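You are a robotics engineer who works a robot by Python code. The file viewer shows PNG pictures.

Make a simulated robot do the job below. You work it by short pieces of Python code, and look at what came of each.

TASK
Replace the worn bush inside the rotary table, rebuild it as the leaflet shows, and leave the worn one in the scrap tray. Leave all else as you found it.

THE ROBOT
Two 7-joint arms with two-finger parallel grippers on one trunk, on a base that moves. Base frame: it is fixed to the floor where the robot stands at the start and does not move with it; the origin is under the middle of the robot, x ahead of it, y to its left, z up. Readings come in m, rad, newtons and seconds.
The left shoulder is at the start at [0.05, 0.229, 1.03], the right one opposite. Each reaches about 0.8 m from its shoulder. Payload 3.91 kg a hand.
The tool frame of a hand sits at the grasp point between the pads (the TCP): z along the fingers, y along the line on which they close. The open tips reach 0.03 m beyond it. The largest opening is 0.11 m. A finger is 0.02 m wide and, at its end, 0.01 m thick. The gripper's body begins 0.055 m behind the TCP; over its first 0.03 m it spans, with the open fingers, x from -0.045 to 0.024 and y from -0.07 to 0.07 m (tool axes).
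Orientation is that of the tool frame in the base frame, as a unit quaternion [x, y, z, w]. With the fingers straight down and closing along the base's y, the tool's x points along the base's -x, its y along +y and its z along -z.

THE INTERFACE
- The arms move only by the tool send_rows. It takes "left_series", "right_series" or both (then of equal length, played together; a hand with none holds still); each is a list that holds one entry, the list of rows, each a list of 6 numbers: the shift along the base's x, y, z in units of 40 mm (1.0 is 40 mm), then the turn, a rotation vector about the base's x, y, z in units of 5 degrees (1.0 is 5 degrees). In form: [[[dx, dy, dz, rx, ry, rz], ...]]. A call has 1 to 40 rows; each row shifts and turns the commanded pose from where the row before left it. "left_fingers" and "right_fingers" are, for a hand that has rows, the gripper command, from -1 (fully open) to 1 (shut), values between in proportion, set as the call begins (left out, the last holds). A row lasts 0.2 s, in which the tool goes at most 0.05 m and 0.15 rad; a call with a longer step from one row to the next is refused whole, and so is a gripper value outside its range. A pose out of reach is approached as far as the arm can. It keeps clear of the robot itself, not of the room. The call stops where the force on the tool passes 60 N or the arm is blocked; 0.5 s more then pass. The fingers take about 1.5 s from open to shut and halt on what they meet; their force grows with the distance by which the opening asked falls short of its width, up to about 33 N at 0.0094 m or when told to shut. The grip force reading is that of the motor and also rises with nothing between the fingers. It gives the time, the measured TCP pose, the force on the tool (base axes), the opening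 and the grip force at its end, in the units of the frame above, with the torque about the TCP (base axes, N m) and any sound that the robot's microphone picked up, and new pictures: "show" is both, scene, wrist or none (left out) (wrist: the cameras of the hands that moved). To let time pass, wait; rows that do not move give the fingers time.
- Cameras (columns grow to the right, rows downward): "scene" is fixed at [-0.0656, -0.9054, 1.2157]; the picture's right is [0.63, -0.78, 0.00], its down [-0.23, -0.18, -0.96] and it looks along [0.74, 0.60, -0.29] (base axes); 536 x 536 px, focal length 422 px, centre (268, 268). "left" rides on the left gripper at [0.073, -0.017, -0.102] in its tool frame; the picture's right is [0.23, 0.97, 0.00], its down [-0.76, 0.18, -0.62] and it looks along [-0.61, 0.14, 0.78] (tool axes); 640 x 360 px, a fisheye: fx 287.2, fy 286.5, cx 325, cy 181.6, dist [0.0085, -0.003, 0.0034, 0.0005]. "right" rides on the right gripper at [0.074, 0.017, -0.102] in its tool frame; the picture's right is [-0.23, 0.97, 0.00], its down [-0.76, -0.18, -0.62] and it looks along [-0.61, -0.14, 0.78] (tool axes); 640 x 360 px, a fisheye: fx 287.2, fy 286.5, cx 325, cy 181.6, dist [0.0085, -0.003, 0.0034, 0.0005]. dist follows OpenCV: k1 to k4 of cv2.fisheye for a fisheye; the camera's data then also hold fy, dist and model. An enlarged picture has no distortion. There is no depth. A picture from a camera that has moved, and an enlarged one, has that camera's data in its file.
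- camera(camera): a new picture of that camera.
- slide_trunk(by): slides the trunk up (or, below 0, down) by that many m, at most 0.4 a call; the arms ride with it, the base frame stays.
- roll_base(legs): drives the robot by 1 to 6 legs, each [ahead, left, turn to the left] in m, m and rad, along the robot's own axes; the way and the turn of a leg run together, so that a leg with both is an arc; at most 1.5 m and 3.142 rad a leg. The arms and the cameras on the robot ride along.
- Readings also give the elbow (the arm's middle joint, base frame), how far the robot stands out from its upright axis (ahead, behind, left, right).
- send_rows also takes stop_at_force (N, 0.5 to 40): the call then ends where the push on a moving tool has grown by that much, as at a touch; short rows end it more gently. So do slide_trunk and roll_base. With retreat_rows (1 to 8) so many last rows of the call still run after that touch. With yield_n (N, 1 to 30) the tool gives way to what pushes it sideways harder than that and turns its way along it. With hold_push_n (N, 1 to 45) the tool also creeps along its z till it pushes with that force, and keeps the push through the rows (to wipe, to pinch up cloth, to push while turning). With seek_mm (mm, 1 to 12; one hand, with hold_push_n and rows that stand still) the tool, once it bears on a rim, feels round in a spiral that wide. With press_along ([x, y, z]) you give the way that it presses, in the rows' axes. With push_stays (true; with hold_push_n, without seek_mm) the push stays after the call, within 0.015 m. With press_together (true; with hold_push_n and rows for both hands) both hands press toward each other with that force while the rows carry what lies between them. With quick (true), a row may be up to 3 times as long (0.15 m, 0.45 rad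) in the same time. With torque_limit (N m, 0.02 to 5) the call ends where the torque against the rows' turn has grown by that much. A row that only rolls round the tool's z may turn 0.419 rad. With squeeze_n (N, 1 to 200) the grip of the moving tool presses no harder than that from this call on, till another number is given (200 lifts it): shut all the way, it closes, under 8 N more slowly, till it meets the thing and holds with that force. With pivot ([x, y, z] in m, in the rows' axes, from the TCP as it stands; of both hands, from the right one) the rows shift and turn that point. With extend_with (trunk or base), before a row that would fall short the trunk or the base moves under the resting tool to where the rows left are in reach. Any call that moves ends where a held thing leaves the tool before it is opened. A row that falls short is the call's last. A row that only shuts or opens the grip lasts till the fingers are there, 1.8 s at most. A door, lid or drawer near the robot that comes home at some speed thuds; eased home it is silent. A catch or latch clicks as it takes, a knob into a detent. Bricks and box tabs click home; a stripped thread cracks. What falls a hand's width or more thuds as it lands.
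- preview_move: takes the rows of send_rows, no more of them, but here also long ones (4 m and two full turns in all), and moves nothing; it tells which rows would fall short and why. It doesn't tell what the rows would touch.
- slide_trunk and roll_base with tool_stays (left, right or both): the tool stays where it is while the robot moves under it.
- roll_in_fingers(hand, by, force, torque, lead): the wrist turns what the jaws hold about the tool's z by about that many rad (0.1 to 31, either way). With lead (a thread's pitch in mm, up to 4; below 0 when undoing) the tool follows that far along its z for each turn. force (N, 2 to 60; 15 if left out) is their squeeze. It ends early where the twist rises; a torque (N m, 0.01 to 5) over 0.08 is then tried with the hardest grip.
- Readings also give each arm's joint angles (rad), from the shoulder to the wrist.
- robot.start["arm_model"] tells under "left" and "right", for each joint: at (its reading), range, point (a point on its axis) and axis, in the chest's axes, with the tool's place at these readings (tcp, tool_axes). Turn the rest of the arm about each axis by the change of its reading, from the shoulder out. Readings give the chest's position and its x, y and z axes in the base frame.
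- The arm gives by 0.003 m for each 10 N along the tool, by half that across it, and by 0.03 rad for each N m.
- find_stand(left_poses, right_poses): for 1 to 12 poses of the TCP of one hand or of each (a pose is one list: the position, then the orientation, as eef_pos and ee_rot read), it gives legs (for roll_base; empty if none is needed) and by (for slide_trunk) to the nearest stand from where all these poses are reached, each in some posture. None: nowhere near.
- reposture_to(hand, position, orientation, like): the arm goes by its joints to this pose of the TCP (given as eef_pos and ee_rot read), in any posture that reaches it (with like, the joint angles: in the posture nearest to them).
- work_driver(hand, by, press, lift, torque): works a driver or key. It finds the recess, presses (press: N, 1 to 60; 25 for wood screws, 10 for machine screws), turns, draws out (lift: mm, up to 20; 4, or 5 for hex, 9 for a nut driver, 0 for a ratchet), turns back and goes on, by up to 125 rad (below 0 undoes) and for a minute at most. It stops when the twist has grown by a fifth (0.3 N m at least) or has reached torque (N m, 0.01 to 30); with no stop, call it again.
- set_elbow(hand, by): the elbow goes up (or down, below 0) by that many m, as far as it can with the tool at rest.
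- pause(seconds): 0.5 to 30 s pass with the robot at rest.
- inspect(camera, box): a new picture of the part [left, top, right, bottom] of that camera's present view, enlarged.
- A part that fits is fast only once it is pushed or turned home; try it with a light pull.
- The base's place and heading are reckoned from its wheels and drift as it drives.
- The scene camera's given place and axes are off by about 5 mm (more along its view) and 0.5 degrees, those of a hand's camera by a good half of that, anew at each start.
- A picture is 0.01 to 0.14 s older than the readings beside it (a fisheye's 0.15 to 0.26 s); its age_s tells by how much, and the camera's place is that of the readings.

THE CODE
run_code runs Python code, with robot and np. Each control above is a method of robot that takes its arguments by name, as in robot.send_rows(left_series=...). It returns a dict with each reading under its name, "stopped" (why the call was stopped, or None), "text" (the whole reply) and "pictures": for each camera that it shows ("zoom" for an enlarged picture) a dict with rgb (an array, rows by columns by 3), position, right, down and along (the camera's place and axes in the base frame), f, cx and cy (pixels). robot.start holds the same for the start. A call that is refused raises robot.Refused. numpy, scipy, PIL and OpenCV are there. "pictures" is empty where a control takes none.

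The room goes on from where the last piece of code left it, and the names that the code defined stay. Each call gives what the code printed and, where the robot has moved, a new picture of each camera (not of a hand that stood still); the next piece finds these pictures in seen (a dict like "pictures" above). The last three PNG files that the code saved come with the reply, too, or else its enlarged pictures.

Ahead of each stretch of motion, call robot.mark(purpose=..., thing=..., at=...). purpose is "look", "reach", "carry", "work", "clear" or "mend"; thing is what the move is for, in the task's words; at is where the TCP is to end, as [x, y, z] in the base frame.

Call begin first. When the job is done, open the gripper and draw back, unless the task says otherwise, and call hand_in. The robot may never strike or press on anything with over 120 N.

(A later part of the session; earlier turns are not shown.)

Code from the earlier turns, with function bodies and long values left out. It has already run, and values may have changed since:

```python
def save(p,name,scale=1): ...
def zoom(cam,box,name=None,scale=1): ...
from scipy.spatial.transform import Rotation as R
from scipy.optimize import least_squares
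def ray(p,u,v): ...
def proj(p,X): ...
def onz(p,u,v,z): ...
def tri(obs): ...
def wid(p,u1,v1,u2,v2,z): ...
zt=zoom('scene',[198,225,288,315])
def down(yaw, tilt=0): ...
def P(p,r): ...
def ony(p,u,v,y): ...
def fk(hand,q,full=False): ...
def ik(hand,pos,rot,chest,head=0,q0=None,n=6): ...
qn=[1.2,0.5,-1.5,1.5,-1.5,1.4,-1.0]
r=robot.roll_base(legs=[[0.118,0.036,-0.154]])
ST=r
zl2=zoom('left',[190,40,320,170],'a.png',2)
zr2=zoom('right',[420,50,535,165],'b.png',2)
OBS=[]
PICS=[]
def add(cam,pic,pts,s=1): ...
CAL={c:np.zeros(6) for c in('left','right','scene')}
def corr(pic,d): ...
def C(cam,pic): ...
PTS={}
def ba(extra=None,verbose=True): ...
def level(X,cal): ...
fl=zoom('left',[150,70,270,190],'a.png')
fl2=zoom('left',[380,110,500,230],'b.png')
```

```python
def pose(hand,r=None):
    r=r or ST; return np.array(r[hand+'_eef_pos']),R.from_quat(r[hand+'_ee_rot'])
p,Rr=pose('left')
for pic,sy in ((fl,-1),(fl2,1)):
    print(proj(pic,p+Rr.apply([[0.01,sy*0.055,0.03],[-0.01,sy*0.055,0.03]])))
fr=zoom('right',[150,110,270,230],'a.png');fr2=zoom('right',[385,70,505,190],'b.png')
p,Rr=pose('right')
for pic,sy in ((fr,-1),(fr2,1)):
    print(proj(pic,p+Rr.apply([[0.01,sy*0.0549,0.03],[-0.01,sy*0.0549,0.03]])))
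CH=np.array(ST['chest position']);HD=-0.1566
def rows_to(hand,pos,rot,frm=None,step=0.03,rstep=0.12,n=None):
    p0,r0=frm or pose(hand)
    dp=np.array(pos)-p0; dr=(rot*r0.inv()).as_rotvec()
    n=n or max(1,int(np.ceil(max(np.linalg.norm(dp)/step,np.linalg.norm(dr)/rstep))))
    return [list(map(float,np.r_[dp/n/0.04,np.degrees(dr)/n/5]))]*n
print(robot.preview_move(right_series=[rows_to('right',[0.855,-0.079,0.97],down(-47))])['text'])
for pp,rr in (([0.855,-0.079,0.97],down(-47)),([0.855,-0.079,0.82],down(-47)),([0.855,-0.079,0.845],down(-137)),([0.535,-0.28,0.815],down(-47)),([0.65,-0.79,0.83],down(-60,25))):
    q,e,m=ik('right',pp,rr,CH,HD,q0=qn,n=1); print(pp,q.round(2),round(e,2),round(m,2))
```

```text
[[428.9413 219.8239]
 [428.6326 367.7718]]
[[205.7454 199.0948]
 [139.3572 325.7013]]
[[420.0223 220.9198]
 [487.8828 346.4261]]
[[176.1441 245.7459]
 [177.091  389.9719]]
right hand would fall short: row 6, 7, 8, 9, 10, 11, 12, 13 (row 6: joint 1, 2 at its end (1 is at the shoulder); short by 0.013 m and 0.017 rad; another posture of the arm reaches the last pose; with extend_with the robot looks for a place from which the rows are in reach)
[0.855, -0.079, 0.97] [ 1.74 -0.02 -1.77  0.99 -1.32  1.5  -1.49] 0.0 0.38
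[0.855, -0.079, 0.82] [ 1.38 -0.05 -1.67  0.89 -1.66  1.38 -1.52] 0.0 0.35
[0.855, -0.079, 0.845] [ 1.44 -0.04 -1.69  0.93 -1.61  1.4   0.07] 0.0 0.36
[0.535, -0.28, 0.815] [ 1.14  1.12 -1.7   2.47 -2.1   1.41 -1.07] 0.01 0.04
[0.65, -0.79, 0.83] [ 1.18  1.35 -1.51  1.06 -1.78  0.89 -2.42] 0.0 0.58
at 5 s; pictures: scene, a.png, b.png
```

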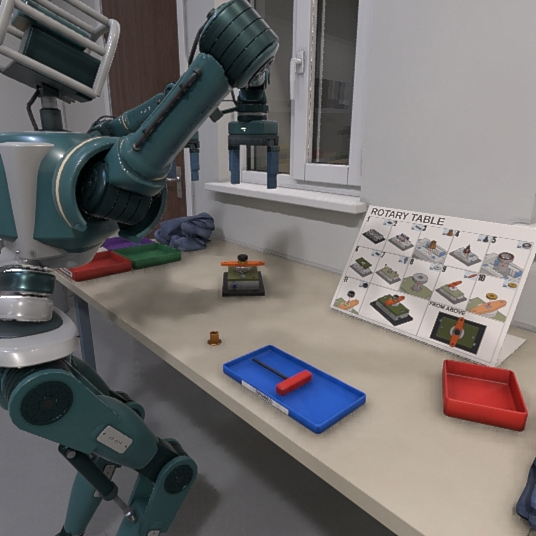

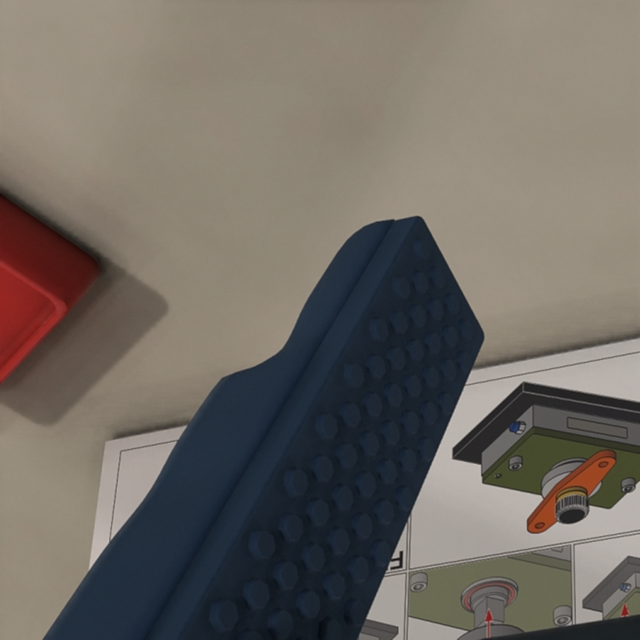

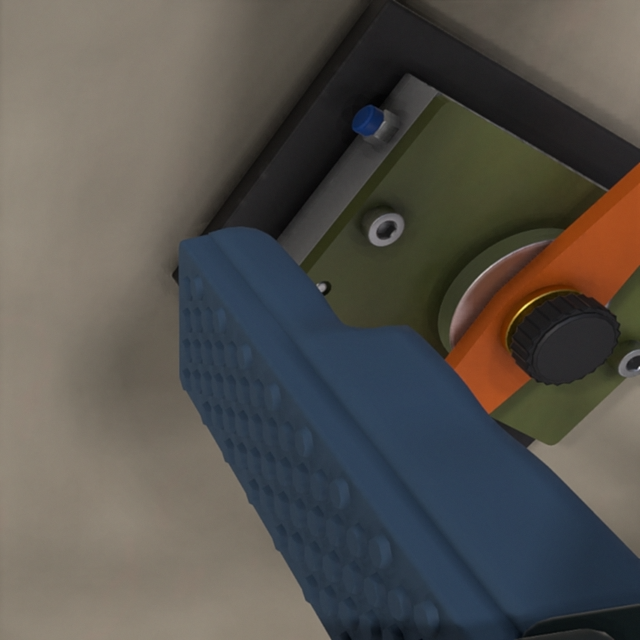

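```python
FING=[]
def addf(cam,pic,r,sy,uv):
    p,Rr=pose(cam,r); w=r[cam+'_width']/2
    FING.append((cam,{k:v for k,v in pic.items() if k!='rgb'},p+Rr.apply([[0.0099,sy*w,0.03],[-0.0099,sy*w,0.03]]),np.array(uv,float)))
addf('left',fl,ST,-1,[(423,246),(423,388)]);addf('left',fl2,ST,1,[(176,218),(115,338)])
addf('right',fr,ST,-1,[(417,215),(485,337)]);addf('right',fr2,ST,1,[(180,241),(181,385)])
def ext(X,cal):
    r=[level(X,cal)]
    for cam,pic,Pt,uv in FING: r.append(((proj(corr(pic,cal[cam]),Pt)-uv)/5).ravel())
    return np.concatenate(r)
ba(ext)
print(ext(PTS,CAL)[-16:]*5)
AZ=43.0
U=np.array([np.cos(np.radians(AZ)),np.sin(np.radians(AZ)),0]);V=np.array([-U[1],U[0],0]);Z=np.array([0,0,1.])
O=np.r_[PTS['knob'][:2],0]
rl=down(133,-72); zl_=rl.apply([0,0,1]); print(zl_,rl.apply([1,0,0]))
hold=O+V*0.048+Z*0.844-0.03*zl_
pre=hold-0.07*zl_+Z*0.01
print(hold,pre)
rows=rows_to('left',pre,rl)
print(len(rows),robot.preview_move(left_series=[rows+rows_to('left',hold,rl,frm=(pre,rl))])['text'])
q,e,m=ik('left',hold,rl,CH,HD,n=3);print(q.round(2),e,m,CH+R.from_euler('z',HD).apply(fk('left',q,True)[2][3]))
```

```text
left [ 1.3 -2.1 -3.6] [-0.08  0.29  0.11] sd [0.8 0.7 0.8]
right [0.1 1.  0.9] [ 0.15 -0.05 -0.14] sd [0.5 0.6 0.8]
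scene [ 1.  -3.9  2.3] [-0.19  0.3  -0.51] sd [4.2 3.8 5.5]
aL [ 0.8164 -0.0388  0.8525] [1.6 1.  2.1]
aR [ 0.8898 -0.1175  0.8525] [1.9 1.1 2.1]
hF [ 0.8807 -0.0116  0.8257] [2.  1.2 2.3]
hN [ 0.8253 -0.145   0.8258] [1.7 1.1 2.3]
knob [ 0.853  -0.0779  0.8746] [1.7 1.  2. ]
pFL [0.8842 0.0343 0.7904] [2.1 1.5 2.5]
pFR [ 0.9678 -0.0553  0.7903] [2.6 1.4 2.5]
pNL [ 0.7388 -0.1007  0.7903] [1.5 1.  2.4]
pNR [ 0.8228 -0.1905  0.7903] [1.9 1.2 2.4]
sF [ 0.9012 -0.0332  0.8331] [2.1 1.2 2.2]
sN [ 0.805  -0.1233  0.8331] [1.6 0.9 2.2]
rms px 0.33 max 0.8 pic dev [0.02 0.01 0.03 0.14 0.19 0.04]
[-1.4596 -0.5825 -1.429  -1.2352  2.3895  0.1239  0.8389  1.2746  1.7757 -0.6845  1.107   3.0246 -0.9178 -1.1496 -1.2875 -0.7461]
[ 0.6486 -0.6956 -0.309 ] [ 0.2107 -0.226   0.9511]
[ 0.8008 -0.0219  0.8533] [0.7554 0.0268 0.8849]
22 every row is in reach
[ 0.81  0.89 -1.45  2.02 -0.36 -0.5  -1.71] 0.00025654406749215676 0.4895044089967806 [0.5914 0.3886 0.9861]
at 5 s; pictures: scene
```

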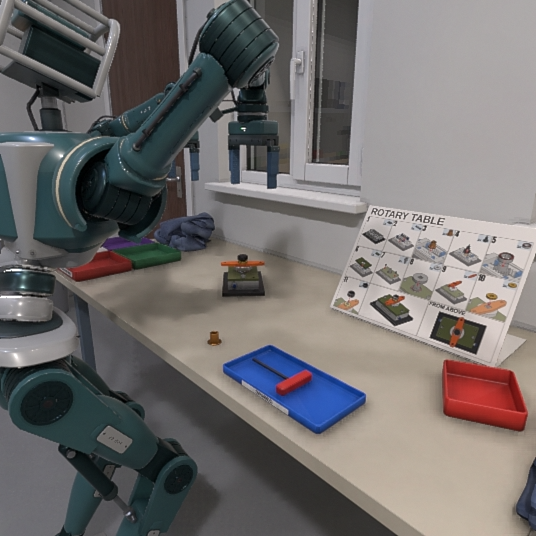

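```python
from scipy.spatial.transform import Slerp
def fcmd(w): return float(np.clip(1-w/0.055,-1,1))
def path_rows(start,wps,v=0.035,w=0.13,ease=True):
    """smooth rows through waypoints [(pos,rot),...]; corners are rounded"""
    ps=[np.array(start[0])]+[np.array(a,float) for a,b in wps]; rs=[start[1]]+[b for a,b in wps]
    L=[max(np.linalg.norm(ps[i+1]-ps[i])/v,(rs[i+1]*rs[i].inv()).magnitude()/w,1e-4) for i in range(len(wps))]
    s=np.r_[0,np.cumsum(L)]; tot=s[-1]
    n=int(np.ceil(tot))
    if ease and tot>1.0:
        n=n+2; wgt=np.ones(n); wgt[0]=wgt[-1]=0.3
        if n>3: wgt[1]=wgt[-2]=0.7
    else: wgt=np.ones(max(n,1))
    t=np.r_[0,np.cumsum(wgt)]/wgt.sum()*tot; t[-1]=tot; t=np.clip(t,0,tot)
    Pp=np.c_[[np.interp(t,s,np.array(ps)[:,k]) for k in range(3)]].T
    Rs=Slerp(s,R.concatenate(rs))(t)
    return [list(map(float,np.r_[(Pp[i+1]-Pp[i])/0.04,np.degrees((Rs[i+1]*Rs[i].inv()).as_rotvec())/5])) for i in range(len(t)-1)]
def brief(r,hands=('left','right')):
    for h in hands:
        p,Rr=pose(h,r)
        print(h,'t',r['time'],'pos',p,'z',Rr.apply([0,0,1]).round(3),'F',r[h+'_contact_force'],'T',r[h+'_torque'],'w',r[h+'_width'],'g',r[h+'_gripper_force'],'elb',np.round(r[h+'_elbow'],2))
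    known=('time','left_','right_','trunk','robot x','stands','chest')
    ex=[l for l in r['text'].split('\n') if not l.startswith(known)]
    if r['stopped'] or ex: print('STOP:',r['stopped'],'|',ex)
def send(hand,rows,width=None,quiet=False,**kw):
    global ST
    a={hand+'_series':[rows]}
    if width is not None: a[hand+'_fingers']=fcmd(width)
    ST=robot.send_rows(**a,**kw)
    if not quiet: brief(ST,(hand,))
    return ST
def go(hand,wps,width=None,v=0.035,w=0.13,**kw):
    return send(hand,path_rows(pose(hand),wps,v,w),width,**kw)
def mark(purpose,thing,at): robot.mark(purpose=purpose,thing=thing,at=[float(x) for x in at])
mark('reach','orange arm of the rotary table',pre)
rows=path_rows(pose('left'),[(pre,rl)])
send('left',rows[:15],0.05)
if ST['left_elbow'][2]>1.0 and not ST['stopped']:
    send('left',rows[15:])
print(pose('left')[0]-pre,np.degrees((pose('left')[1]*rl.inv()).as_rotvec()),ST['left_joint angles'])
```

```text
left t 8.7 pos [0.7463 0.0294 0.9672] z [ 0.212 -0.8   -0.561] F [0.5, -0.1, 0.4] T [-0.01, -0.01, 0.0] w 0.0498 g 0.0 elb [0.57 0.45 1.1 ]
STOP: None | ["left joints allow a turn about the tool's z of: [2.269, -3.665]"]
left t 11.1 pos [0.7553 0.0289 0.8849] z [ 0.645 -0.698 -0.311] F [-0.4, -0.1, -0.8] T [0.01, 0.0, 0.01] w 0.0498 g 0.2 elb [0.47 0.41 0.93]
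STOP: None | ["left joints allow a turn about the tool's z of: [3.491, -3.142]"]
[-0.0001  0.0021 -0.    ] [ 0.2562 -0.0742 -0.3279] [0.061, 0.897, -0.595, 2.264, -2.852, 0.466, 0.482]
at 11 s; pictures: scene, left
```

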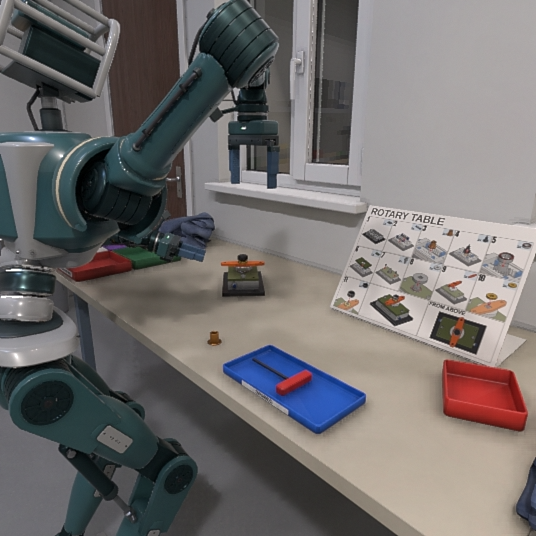

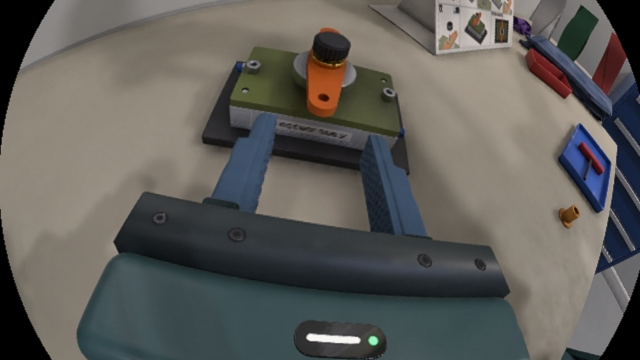

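```python
zl3=zoom('left',[225,20,415,150],'a.png',2); ST3=ST
hv=O+Z*1.0
mark('reach','knob of the rotary table',hv)
q,e,m=ik('right',hv,down(-47),CH,HD,q0=qn,n=1)
ST=robot.reposture_to(hand='right',position=list(map(float,hv)),orientation=list(map(float,down(-47).as_quat())),like=list(map(float,q)))
brief(ST); print(ST['right_joint angles'],ST['chest position'])
```

```text
left t 16.8 pos [0.755  0.0287 0.8845] z [ 0.642 -0.701 -0.309] F [0.4, -0.4, -0.3] T [-0.04, -0.04, -0.01] w 0.0498 g 0.0 elb [0.47 0.41 0.93]
right t 16.8 pos [ 0.853  -0.0773  0.9999] z [-0.004 -0.    -1.   ] F [0.7, -0.3, -0.3] T [0.0, -0.01, 0.01] w 0.1097 g 0.0 elb [ 0.64 -0.29  1.2 ]
[1.808, -0.035, -1.791, 0.972, -1.244, 1.522, -1.503] [0.3176, -0.033, 1.1307]
at 17 s; pictures: scene, right, a.png
```

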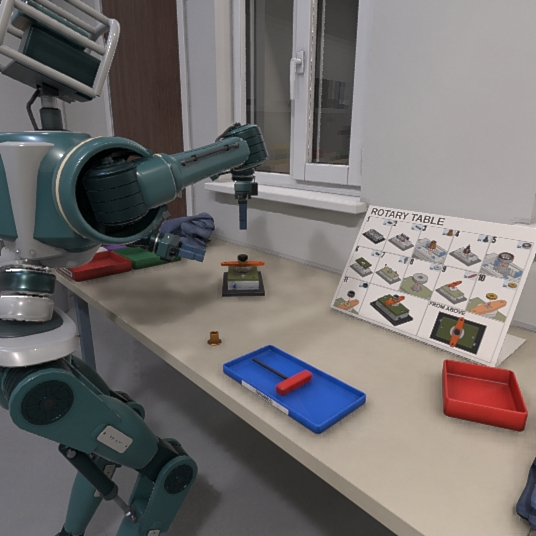

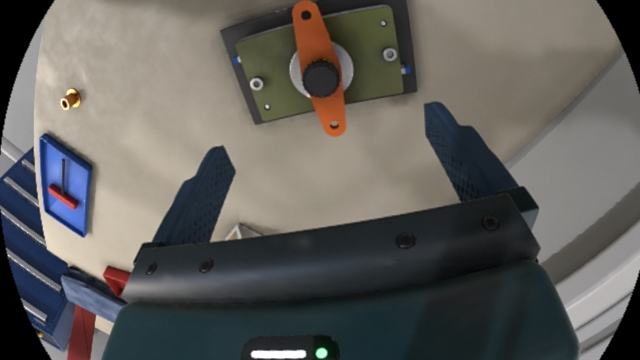

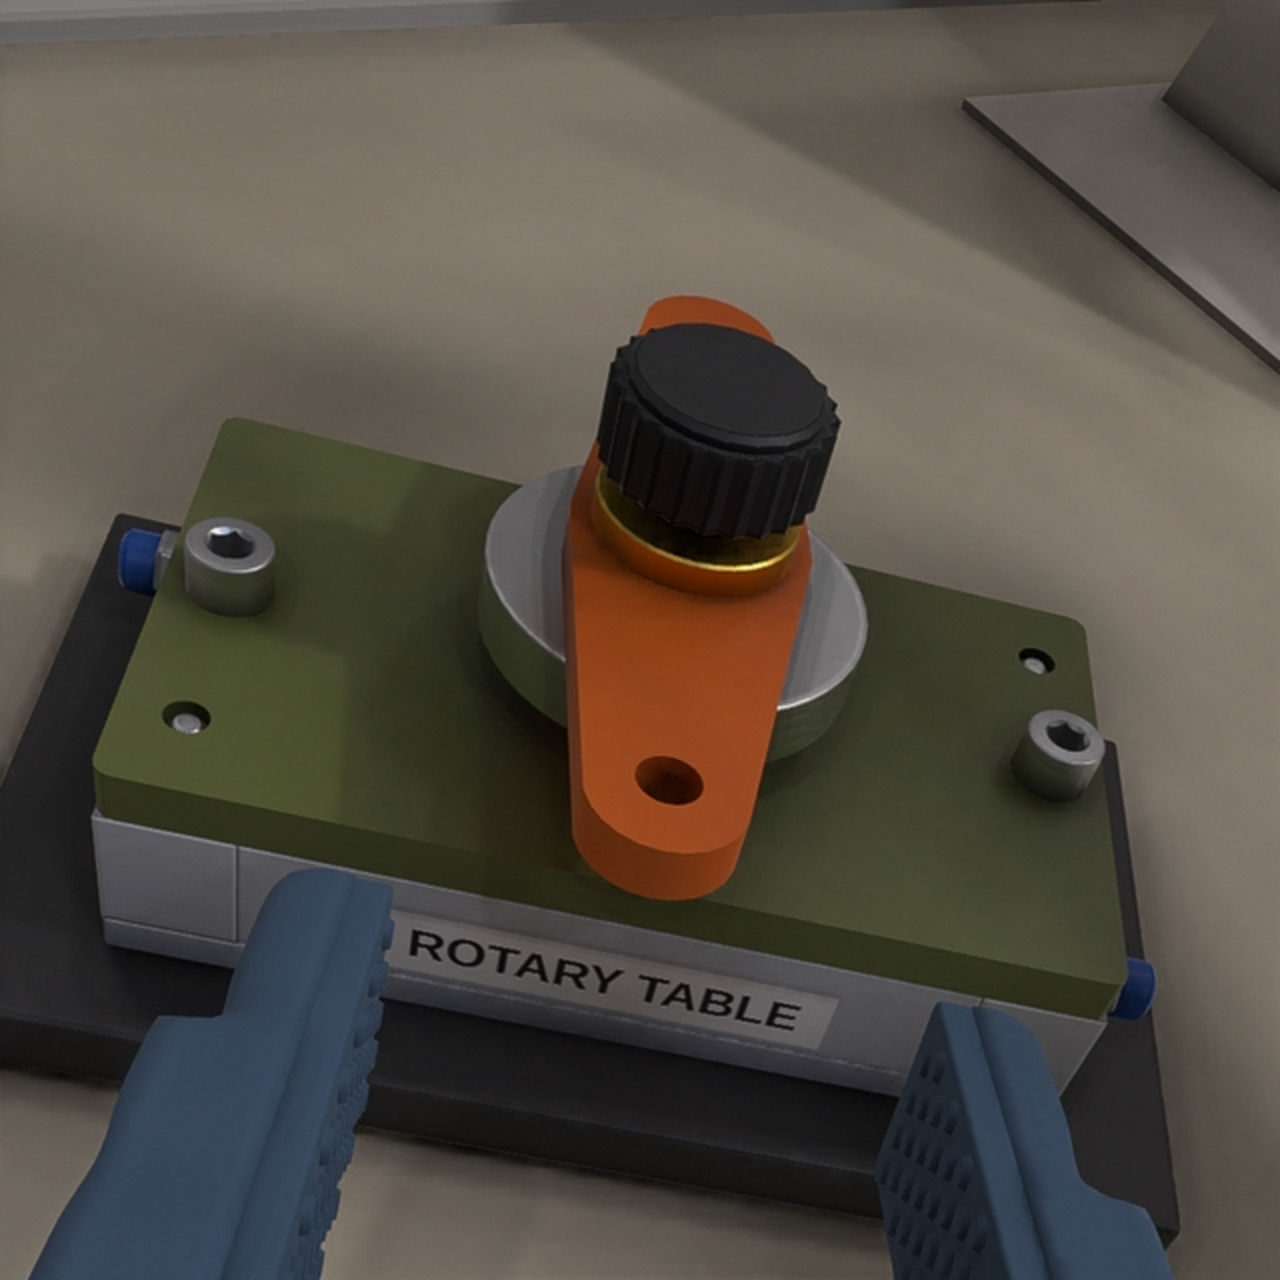

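```python
zr3=zoom('right',[220,0,420,140],'a.png',2); ST4=ST
zt3=zoom('scene',[198,225,288,315],'b.png',2)
```

```text
at 17 s; pictures: a.png, b.png
```

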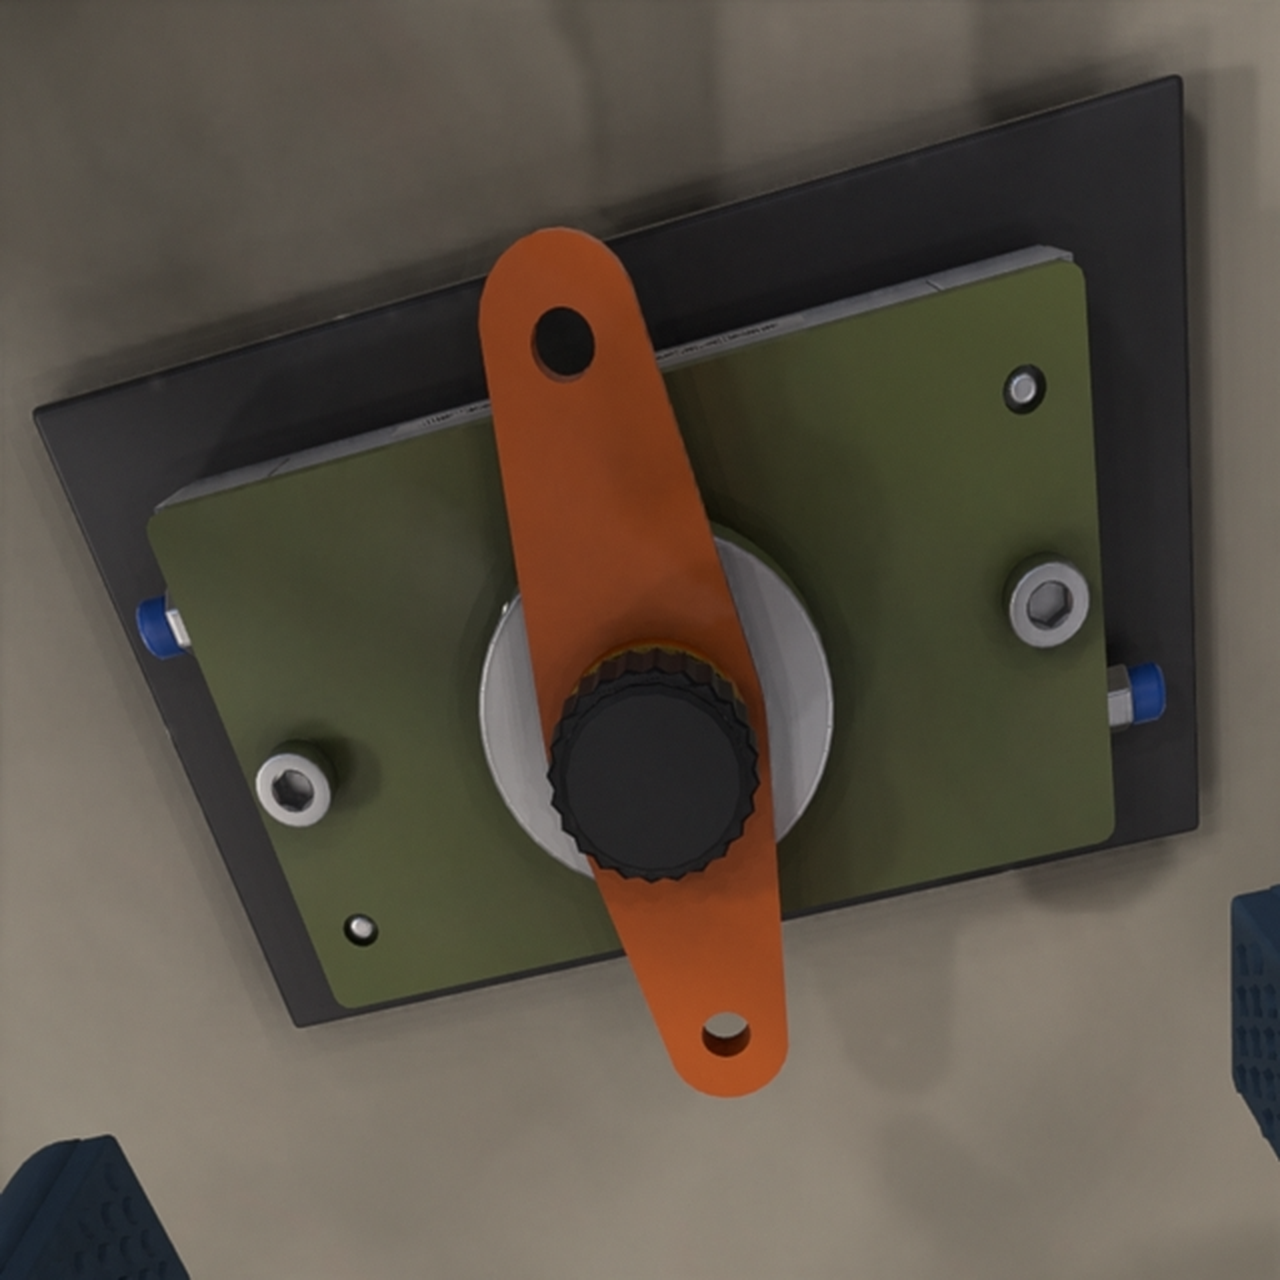

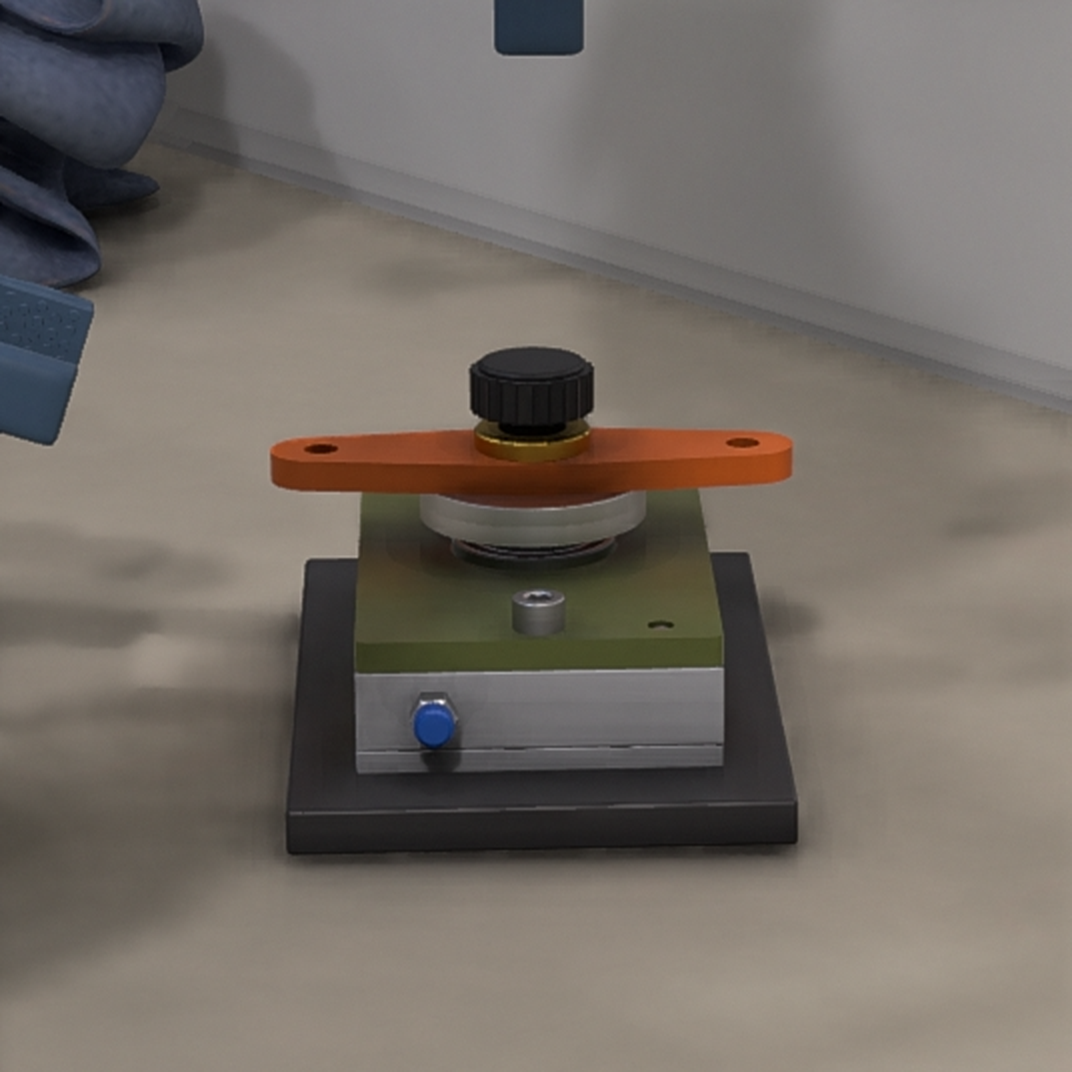

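```python
add('left',zl3,dict(sF=(230,543),sN=(1066,737),hF=(186,716),hN=(1036,660),aL=(669,780),knob=(729,381),pFR=(118,515),pNR=(1114,743),pNL=(1180,1228)),2)
add('right',zr3,dict(sN=(294,790),sF=(1049,603),hN=(361,930),hF=(1024,389),aL=(563,344),aR=(726,1034),knob=(654,779),pNL=(33,412),pFL=(1182,76),pFR=(1197,828),pNR=(298,1026)),2)
ba(ext)
print(ext(PTS,CAL)[-16:]*5)
p,Rr=pose('right')
print(proj(C('scene',zt3),p+Rr.apply([[0,-0.058,0.03]]))*2)
O=np.r_[((PTS['sN']+PTS['sF']+PTS['aL']+PTS['aR']+PTS['hN']+PTS['hF'])/6)[:2],0]
d=PTS['sF']-PTS['sN'];print('az',np.degrees(np.arctan2(d[1],d[0])),np.linalg.norm(d),O)
d=PTS['aL']-PTS['aR'];print('arm',np.degrees(np.arctan2(d[1],d[0])),np.linalg.norm(d))
def onplane(p,u,v,P0,n):
    o,d=ray(p,u,v); return o+d*((P0-o)@n)/(d@n)
def loc(X): X=np.array(X)-O; return np.array([X@U,X@V,X[2]])
sc=C('scene',zt3)
for n,(u,v),uu in (('knobL',(470,372),0),('knobR',(594,372),0),('knob front top',(532,385),-0.015),('knob front bot',(532,425),-0.015),('wash front top',(532,443),-0.014),('wash front bot',(532,461),-0.014),('washL',(475,435),0),('washR',(590,435),0),('arm front bot',(532,488),-0.016),('discL',(421,497),0),('discR',(645,497),0),('disc front bot',(532,547),-0.028),('disc front top',(532,511),-0.028),('lid top',(540,640),-0.075),('lid bot',(540,671),-0.075),('lidL',(357,655),-0.075),('lidR',(723,650),-0.075),('house bot',(540,769),-0.075),('plate bot',(540,848),-0.099)):
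    print(n,loc(onplane(sc,u/2,v/2,O+U*uu,U)))
for n in PTS: print(n,loc(PTS[n]))
```

```text
left [ 1.8 -1.6 -4.5] [0.02 0.13 0.15] sd [0.4 0.5 0.6]
right [0.5 1.2 0.8] [ 0.24 -0.04 -0.04] sd [0.4 0.5 0.6]
scene [ 0.2 -4.8  8.3] [-0.13  0.27 -0.45] sd [3.7 3.3 4.2]
aL [ 0.8143 -0.0397  0.8553] [0.4 0.4 0.6]
aR [ 0.8872 -0.1181  0.8554] [0.6 0.5 0.7]
hF [ 0.8784 -0.0126  0.8286] [0.5 0.4 0.7]
hN [ 0.8232 -0.1453  0.8286] [0.5 0.6 0.7]
knob [ 0.8506 -0.0786  0.8774] [0.5 0.4 0.6]
pFL [0.8816 0.033  0.794 ] [0.6 0.5 0.8]
pFR [ 0.9644 -0.0563  0.7939] [0.7 0.5 0.8]
pNL [ 0.7373 -0.1014  0.794 ] [0.4 0.5 0.7]
pNR [ 0.8203 -0.1906  0.7938] [0.5 0.6 0.7]
sF [ 0.8986 -0.0342  0.8362] [0.6 0.4 0.7]
sN [ 0.803  -0.1236  0.8361] [0.4 0.5 0.7]
rms px 0.48 max 2.0 pic dev [0.44 0.11 0.13 0.36 0.7  0.76]
[ 0.5406  0.4097  0.7166 -1.2116 -0.8476 -1.0575 -1.518  -0.2411 -1.4017  1.2248 -1.738   4.7988 -5.1736 -0.7704 -4.9505 -0.4865]
[[532.6326  46.5942]]
az 43.05812049541404 0.13083547203052565 [ 0.8508 -0.0789  0.    ]
arm 132.92316529150253 0.10704762322539893
knobL [-0.      0.0155  0.8748]
knobR [ 0.     -0.0157  0.8744]
knob front top [-0.015   0.0002  0.8755]
knob front bot [-0.015   0.0003  0.8651]
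wash front top [-0.014   0.0003  0.8601]
wash front bot [-0.014   0.0003  0.8553]
washL [-0.      0.0145  0.8582]
washR [-0.     -0.0146  0.8578]
arm front bot [-0.016   0.0004  0.8489]
discL [-0.      0.0284  0.842 ]
discR [ 0.     -0.0286  0.8412]
disc front bot [-0.028   0.0008  0.8371]
disc front top [-0.028   0.0007  0.8465]
lid top [-0.075  -0.0002  0.8285]
lid bot [-0.075  -0.0001  0.8206]
lidL [-0.075   0.0438  0.8254]
lidR [-0.075  -0.0444  0.8252]
house bot [-0.075   0.0001  0.7954]
plate bot [-0.099   0.0006  0.7841]
aL [0.0001 0.0536 0.8553]
aR [-0.0001 -0.0535  0.8554]
hF [0.0654 0.0297 0.8286]
hN [-0.0655 -0.0297  0.8286]
knob [0.0001 0.0003 0.8774]
pFL [0.0989 0.0608 0.794 ]
pFR [ 0.0985 -0.061   0.7939]
pNL [-0.0984  0.061   0.794 ]
pNR [-0.0984 -0.0609  0.7938]
sF [0.0654 0.0001 0.8362]
sN [-0.0654 -0.0001  0.8361]
at 17 s; pictures: none, as the robot has not moved
```

```python
def send2(lrows,rrows,lw=None,rw=None,**kw):
    global ST
    n=max(len(lrows),len(rrows)); z=[[0.0]*6]
    a=dict(left_series=[lrows+z*(n-len(lrows))],right_series=[rrows+z*(n-len(rrows))])
    if lw is not None: a['left_fingers']=fcmd(lw)
    if rw is not None: a['right_fingers']=fcmd(rw)
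    ST=robot.send_rows(**a,**kw); brief(ST); return ST
hold=O+V*0.046+Z*0.8495-0.03*zl_
gk=O+Z*0.8955
mark('reach','knob and orange arm of the rotary table',gk)
send2(path_rows(pose('left'),[(hold,rl)],v=0.02),path_rows(pose('right'),[(gk,down(-47))],v=0.025),rw=0.045)
print(pose('left')[0]-hold,pose('right')[0]-gk, ST['left_joint angles'])
zoom('scene',[198,225,288,315],'a.png',2)
zoom('left',[225,60,415,220],'b.png',1.5)
zoom('right',[240,90,400,250],'c.png',1.5)
```

```text
left t 18.6 pos [ 0.7993 -0.0249  0.8588] z [ 0.653 -0.691 -0.309] F [-0.5, -0.3, 0.0] T [0.0, 0.03, -0.01] w 0.0498 g 0.1 elb [0.48 0.32 0.86]
right t 18.6 pos [ 0.8509 -0.0798  0.8939] z [ 0.004  0.005 -1.   ] F [0.3, 0.7, -0.4] T [0.0, 0.03, 0.0] w 0.0447 g 0.1 elb [ 0.64 -0.29  1.14]
STOP: None | ["left joints allow a turn about the tool's z of: [3.316, -1.745]", "right joints allow a turn about the tool's z of: [4.712, -1.396]"]
[-0.0007 -0.0005  0.    ] [ 0.0001 -0.0009 -0.0016] [0.113, 0.518, -0.536, 2.039, -2.688, 0.571, 0.073]
at 19 s; pictures: scene, right, left, a.png, b.png, c.png
```

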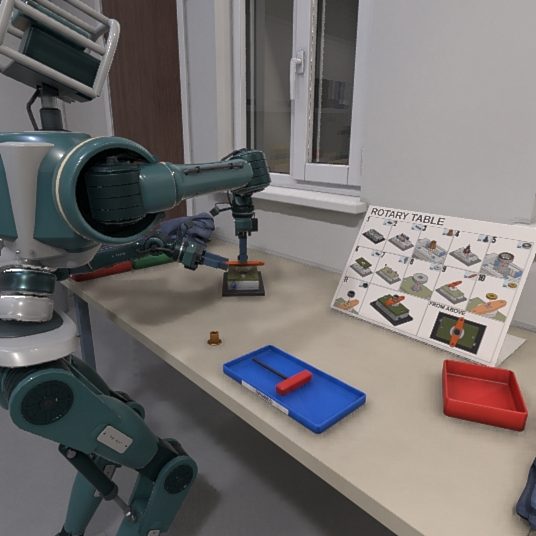

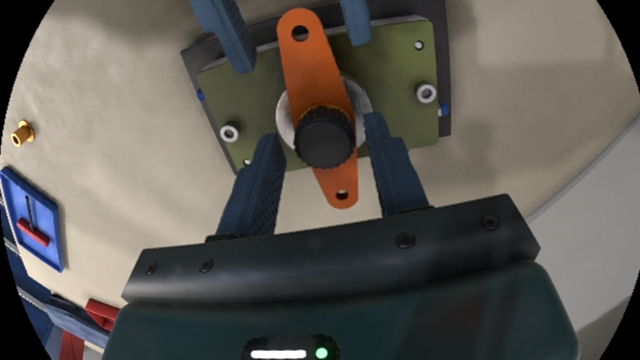

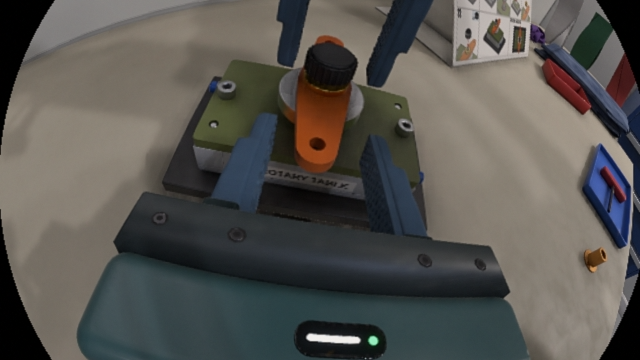

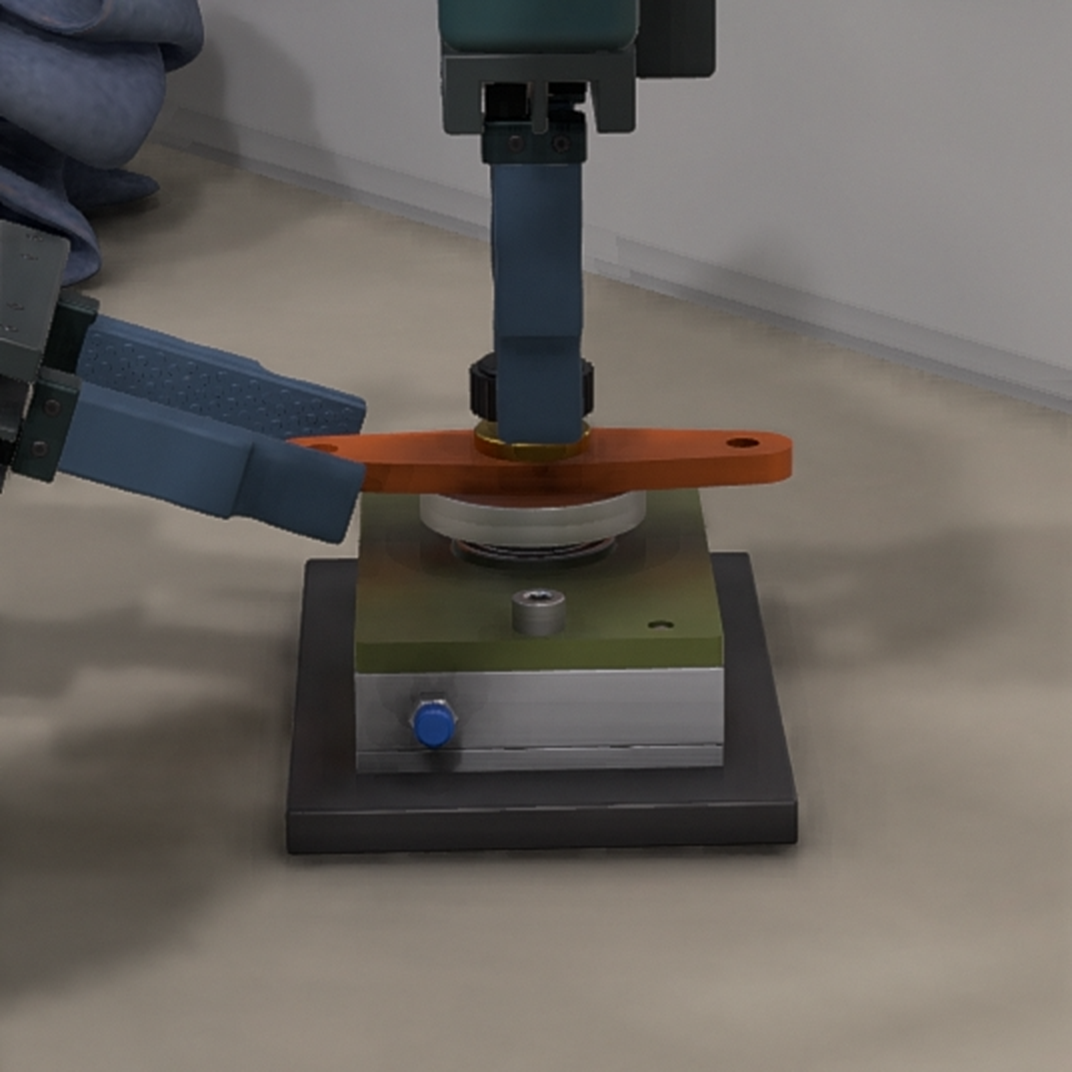

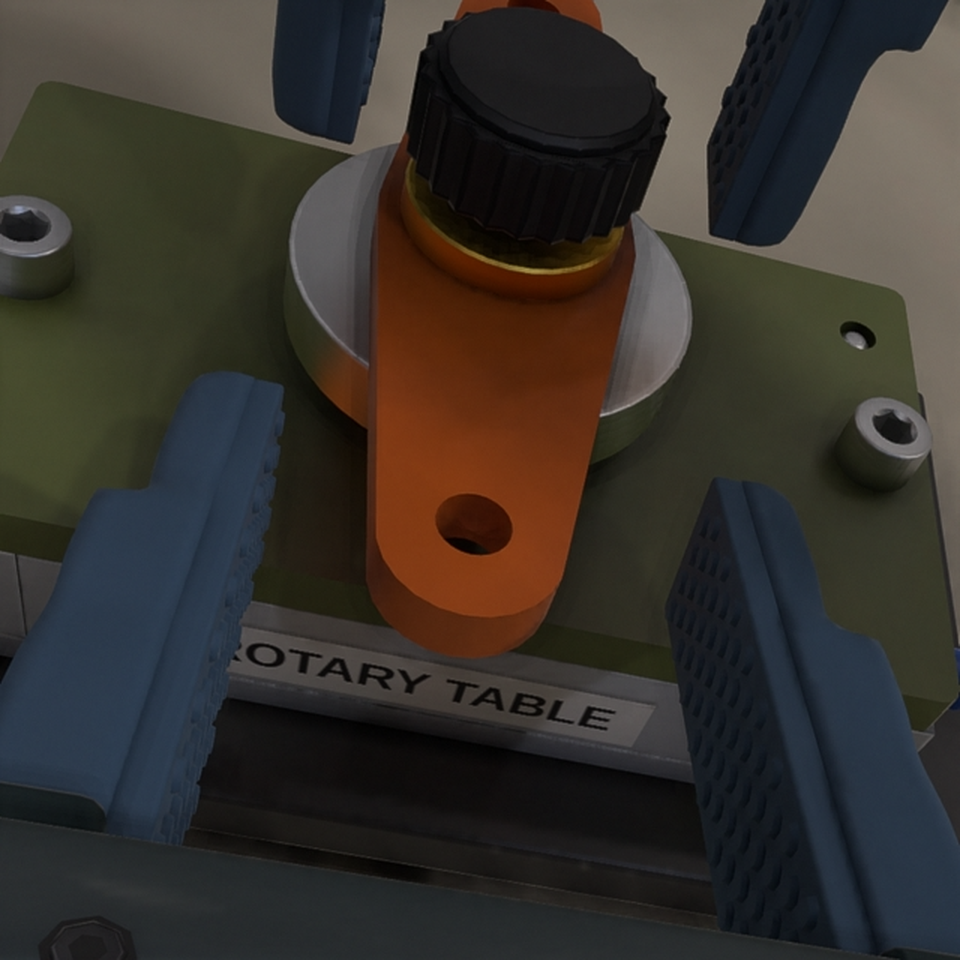

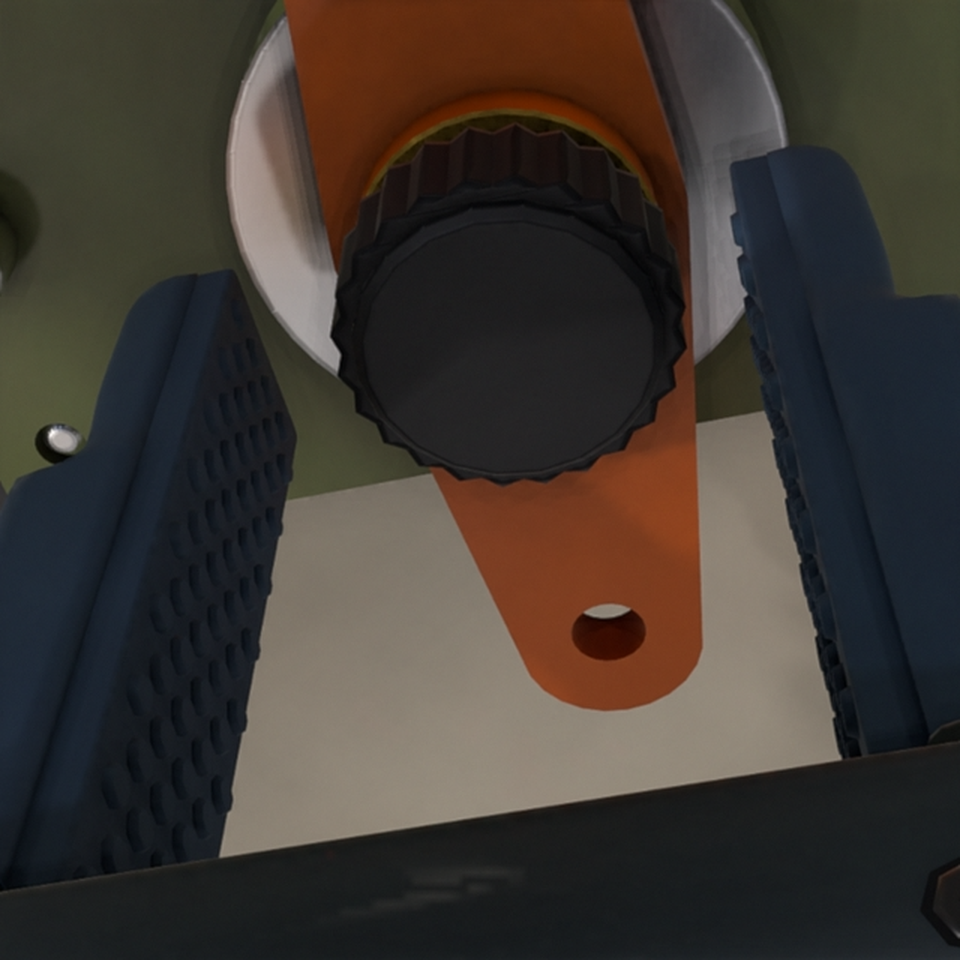

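```python
mark('reach','orange arm of the rotary table',hold)
ST=robot.set_elbow(hand='left',by=0.07); brief(ST)
def err(hand,pos,rot):
    p,r=pose(hand); e=p-np.array(pos)
    print(hand,'err uvz mm',(np.array([e@U,e@V,e[2]])*1000).round(1),'deg',np.degrees((r*rot.inv()).as_rotvec()).round(2))
err('left',hold,rl);err('right',gk,down(-47))
send('left',rows_to('left',hold,rl)+[[0.0]*6]*4,0.0,squeeze_n=15)
err('left',hold,rl);err('right',gk,down(-47))
```

```text
left t 19.5 pos [ 0.7994 -0.0249  0.8593] z [ 0.652 -0.692 -0.31 ] F [-0.4, 0.7, -0.2] T [-0.02, -0.01, 0.01] w 0.0498 g 0.0 elb [0.5  0.35 0.89]
right t 19.5 pos [ 0.851  -0.0797  0.8943] z [ 0.004  0.005 -1.   ] F [-0.7, -0.9, 0.4] T [-0.02, 0.01, 0.01] w 0.0447 g 0.1 elb [ 0.64 -0.29  1.15]
STOP: None | ['left hand out of reach, approached as far as the arm can: row 1']
left err uvz mm [-0.7  0.   0.5] deg [-0.13  0.21  0.4 ]
right err uvz mm [-0.4 -0.7 -1.2] deg [ 0.27 -0.24  0.33]
left t 20.9 pos [ 0.8004 -0.025   0.859 ] z [ 0.649 -0.695 -0.311] F [-0.8, 2.3, 0.6] T [-0.01, 0.01, -0.01] w 0.0247 g 9.6 elb [0.5  0.35 0.89]
STOP: None | ["left joints allow a turn about the tool's z of: [3.316, -2.269]"]
left err uvz mm [-0.1 -0.7  0.2] deg [ 0.21 -0.08 -0.03]
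right err uvz mm [-0.5 -0.7 -1.3] deg [ 0.27 -0.24  0.33]
at 21 s; pictures: scene, left
```

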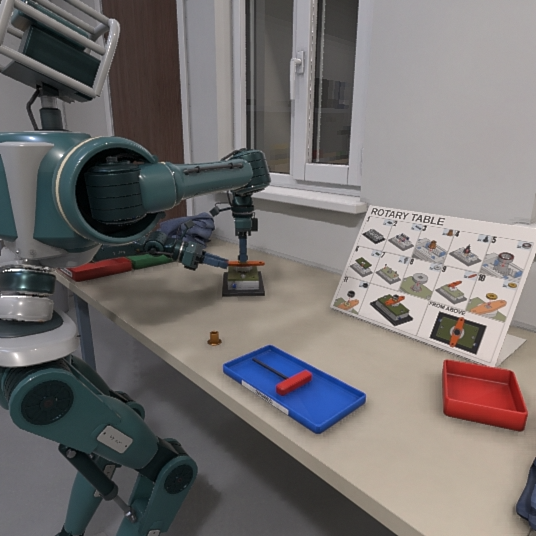

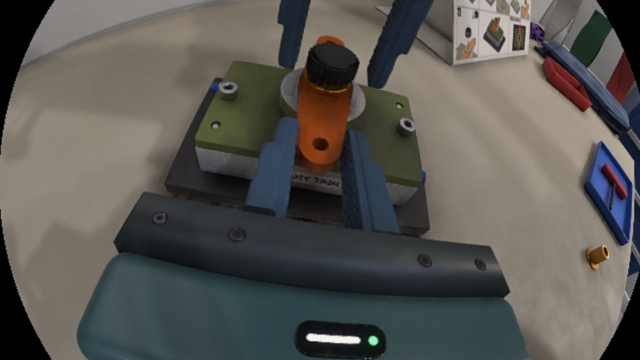

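```python
mark('work','knob of the rotary table',gk)
send('right',rows_to('right',gk,down(-47))+[[0.0]*6]*3,0.0,squeeze_n=15)
err('right',gk,down(-47))
ST=robot.roll_in_fingers(hand='right',by=-6.28,force=15,torque=1.0,lead=-1.25)
brief(ST);err('right',gk,down(-47))
za=zoom('scene',[198,225,288,315],'a.png',2)
zoom('left',[225,20,415,180],'b.png',1.5)
```

```text
right t 22.1 pos [ 0.8512 -0.0773  0.896 ] z [ 0.007 -0.005 -1.   ] F [-0.1, -0.5, -0.7] T [0.04, 0.01, 0.02] w 0.0312 g 12.0 elb [ 0.64 -0.28  1.15]
STOP: None | ["right joints allow a turn about the tool's z of: [4.712, -1.396]"]
right err uvz mm [1.4 0.9 0.5] deg [-0.29 -0.37 -0.29]
left t 52.7 pos [ 0.7989 -0.0228  0.8582] z [ 0.65  -0.694 -0.31 ] F [-0.8, 0.6, 0.3] T [0.0, 0.0, -0.02] w 0.0237 g 15.2 elb [0.5  0.35 0.89]
right t 52.7 pos [ 0.8509 -0.0778  0.8966] z [ 0.008  0.008 -1.   ] F [-0.4, 0.4, -0.7] T [0.04, -0.01, 0.0] w 0.0481 g 0.0 elb [ 0.64 -0.29  1.13]
STOP: None | ['fingers rolled: -6.283', 'strokes: 3']
right err uvz mm [0.8 0.7 1.1] deg [ 0.43 -0.44 -0.03]
at 53 s; pictures: scene, right, a.png, b.png
```

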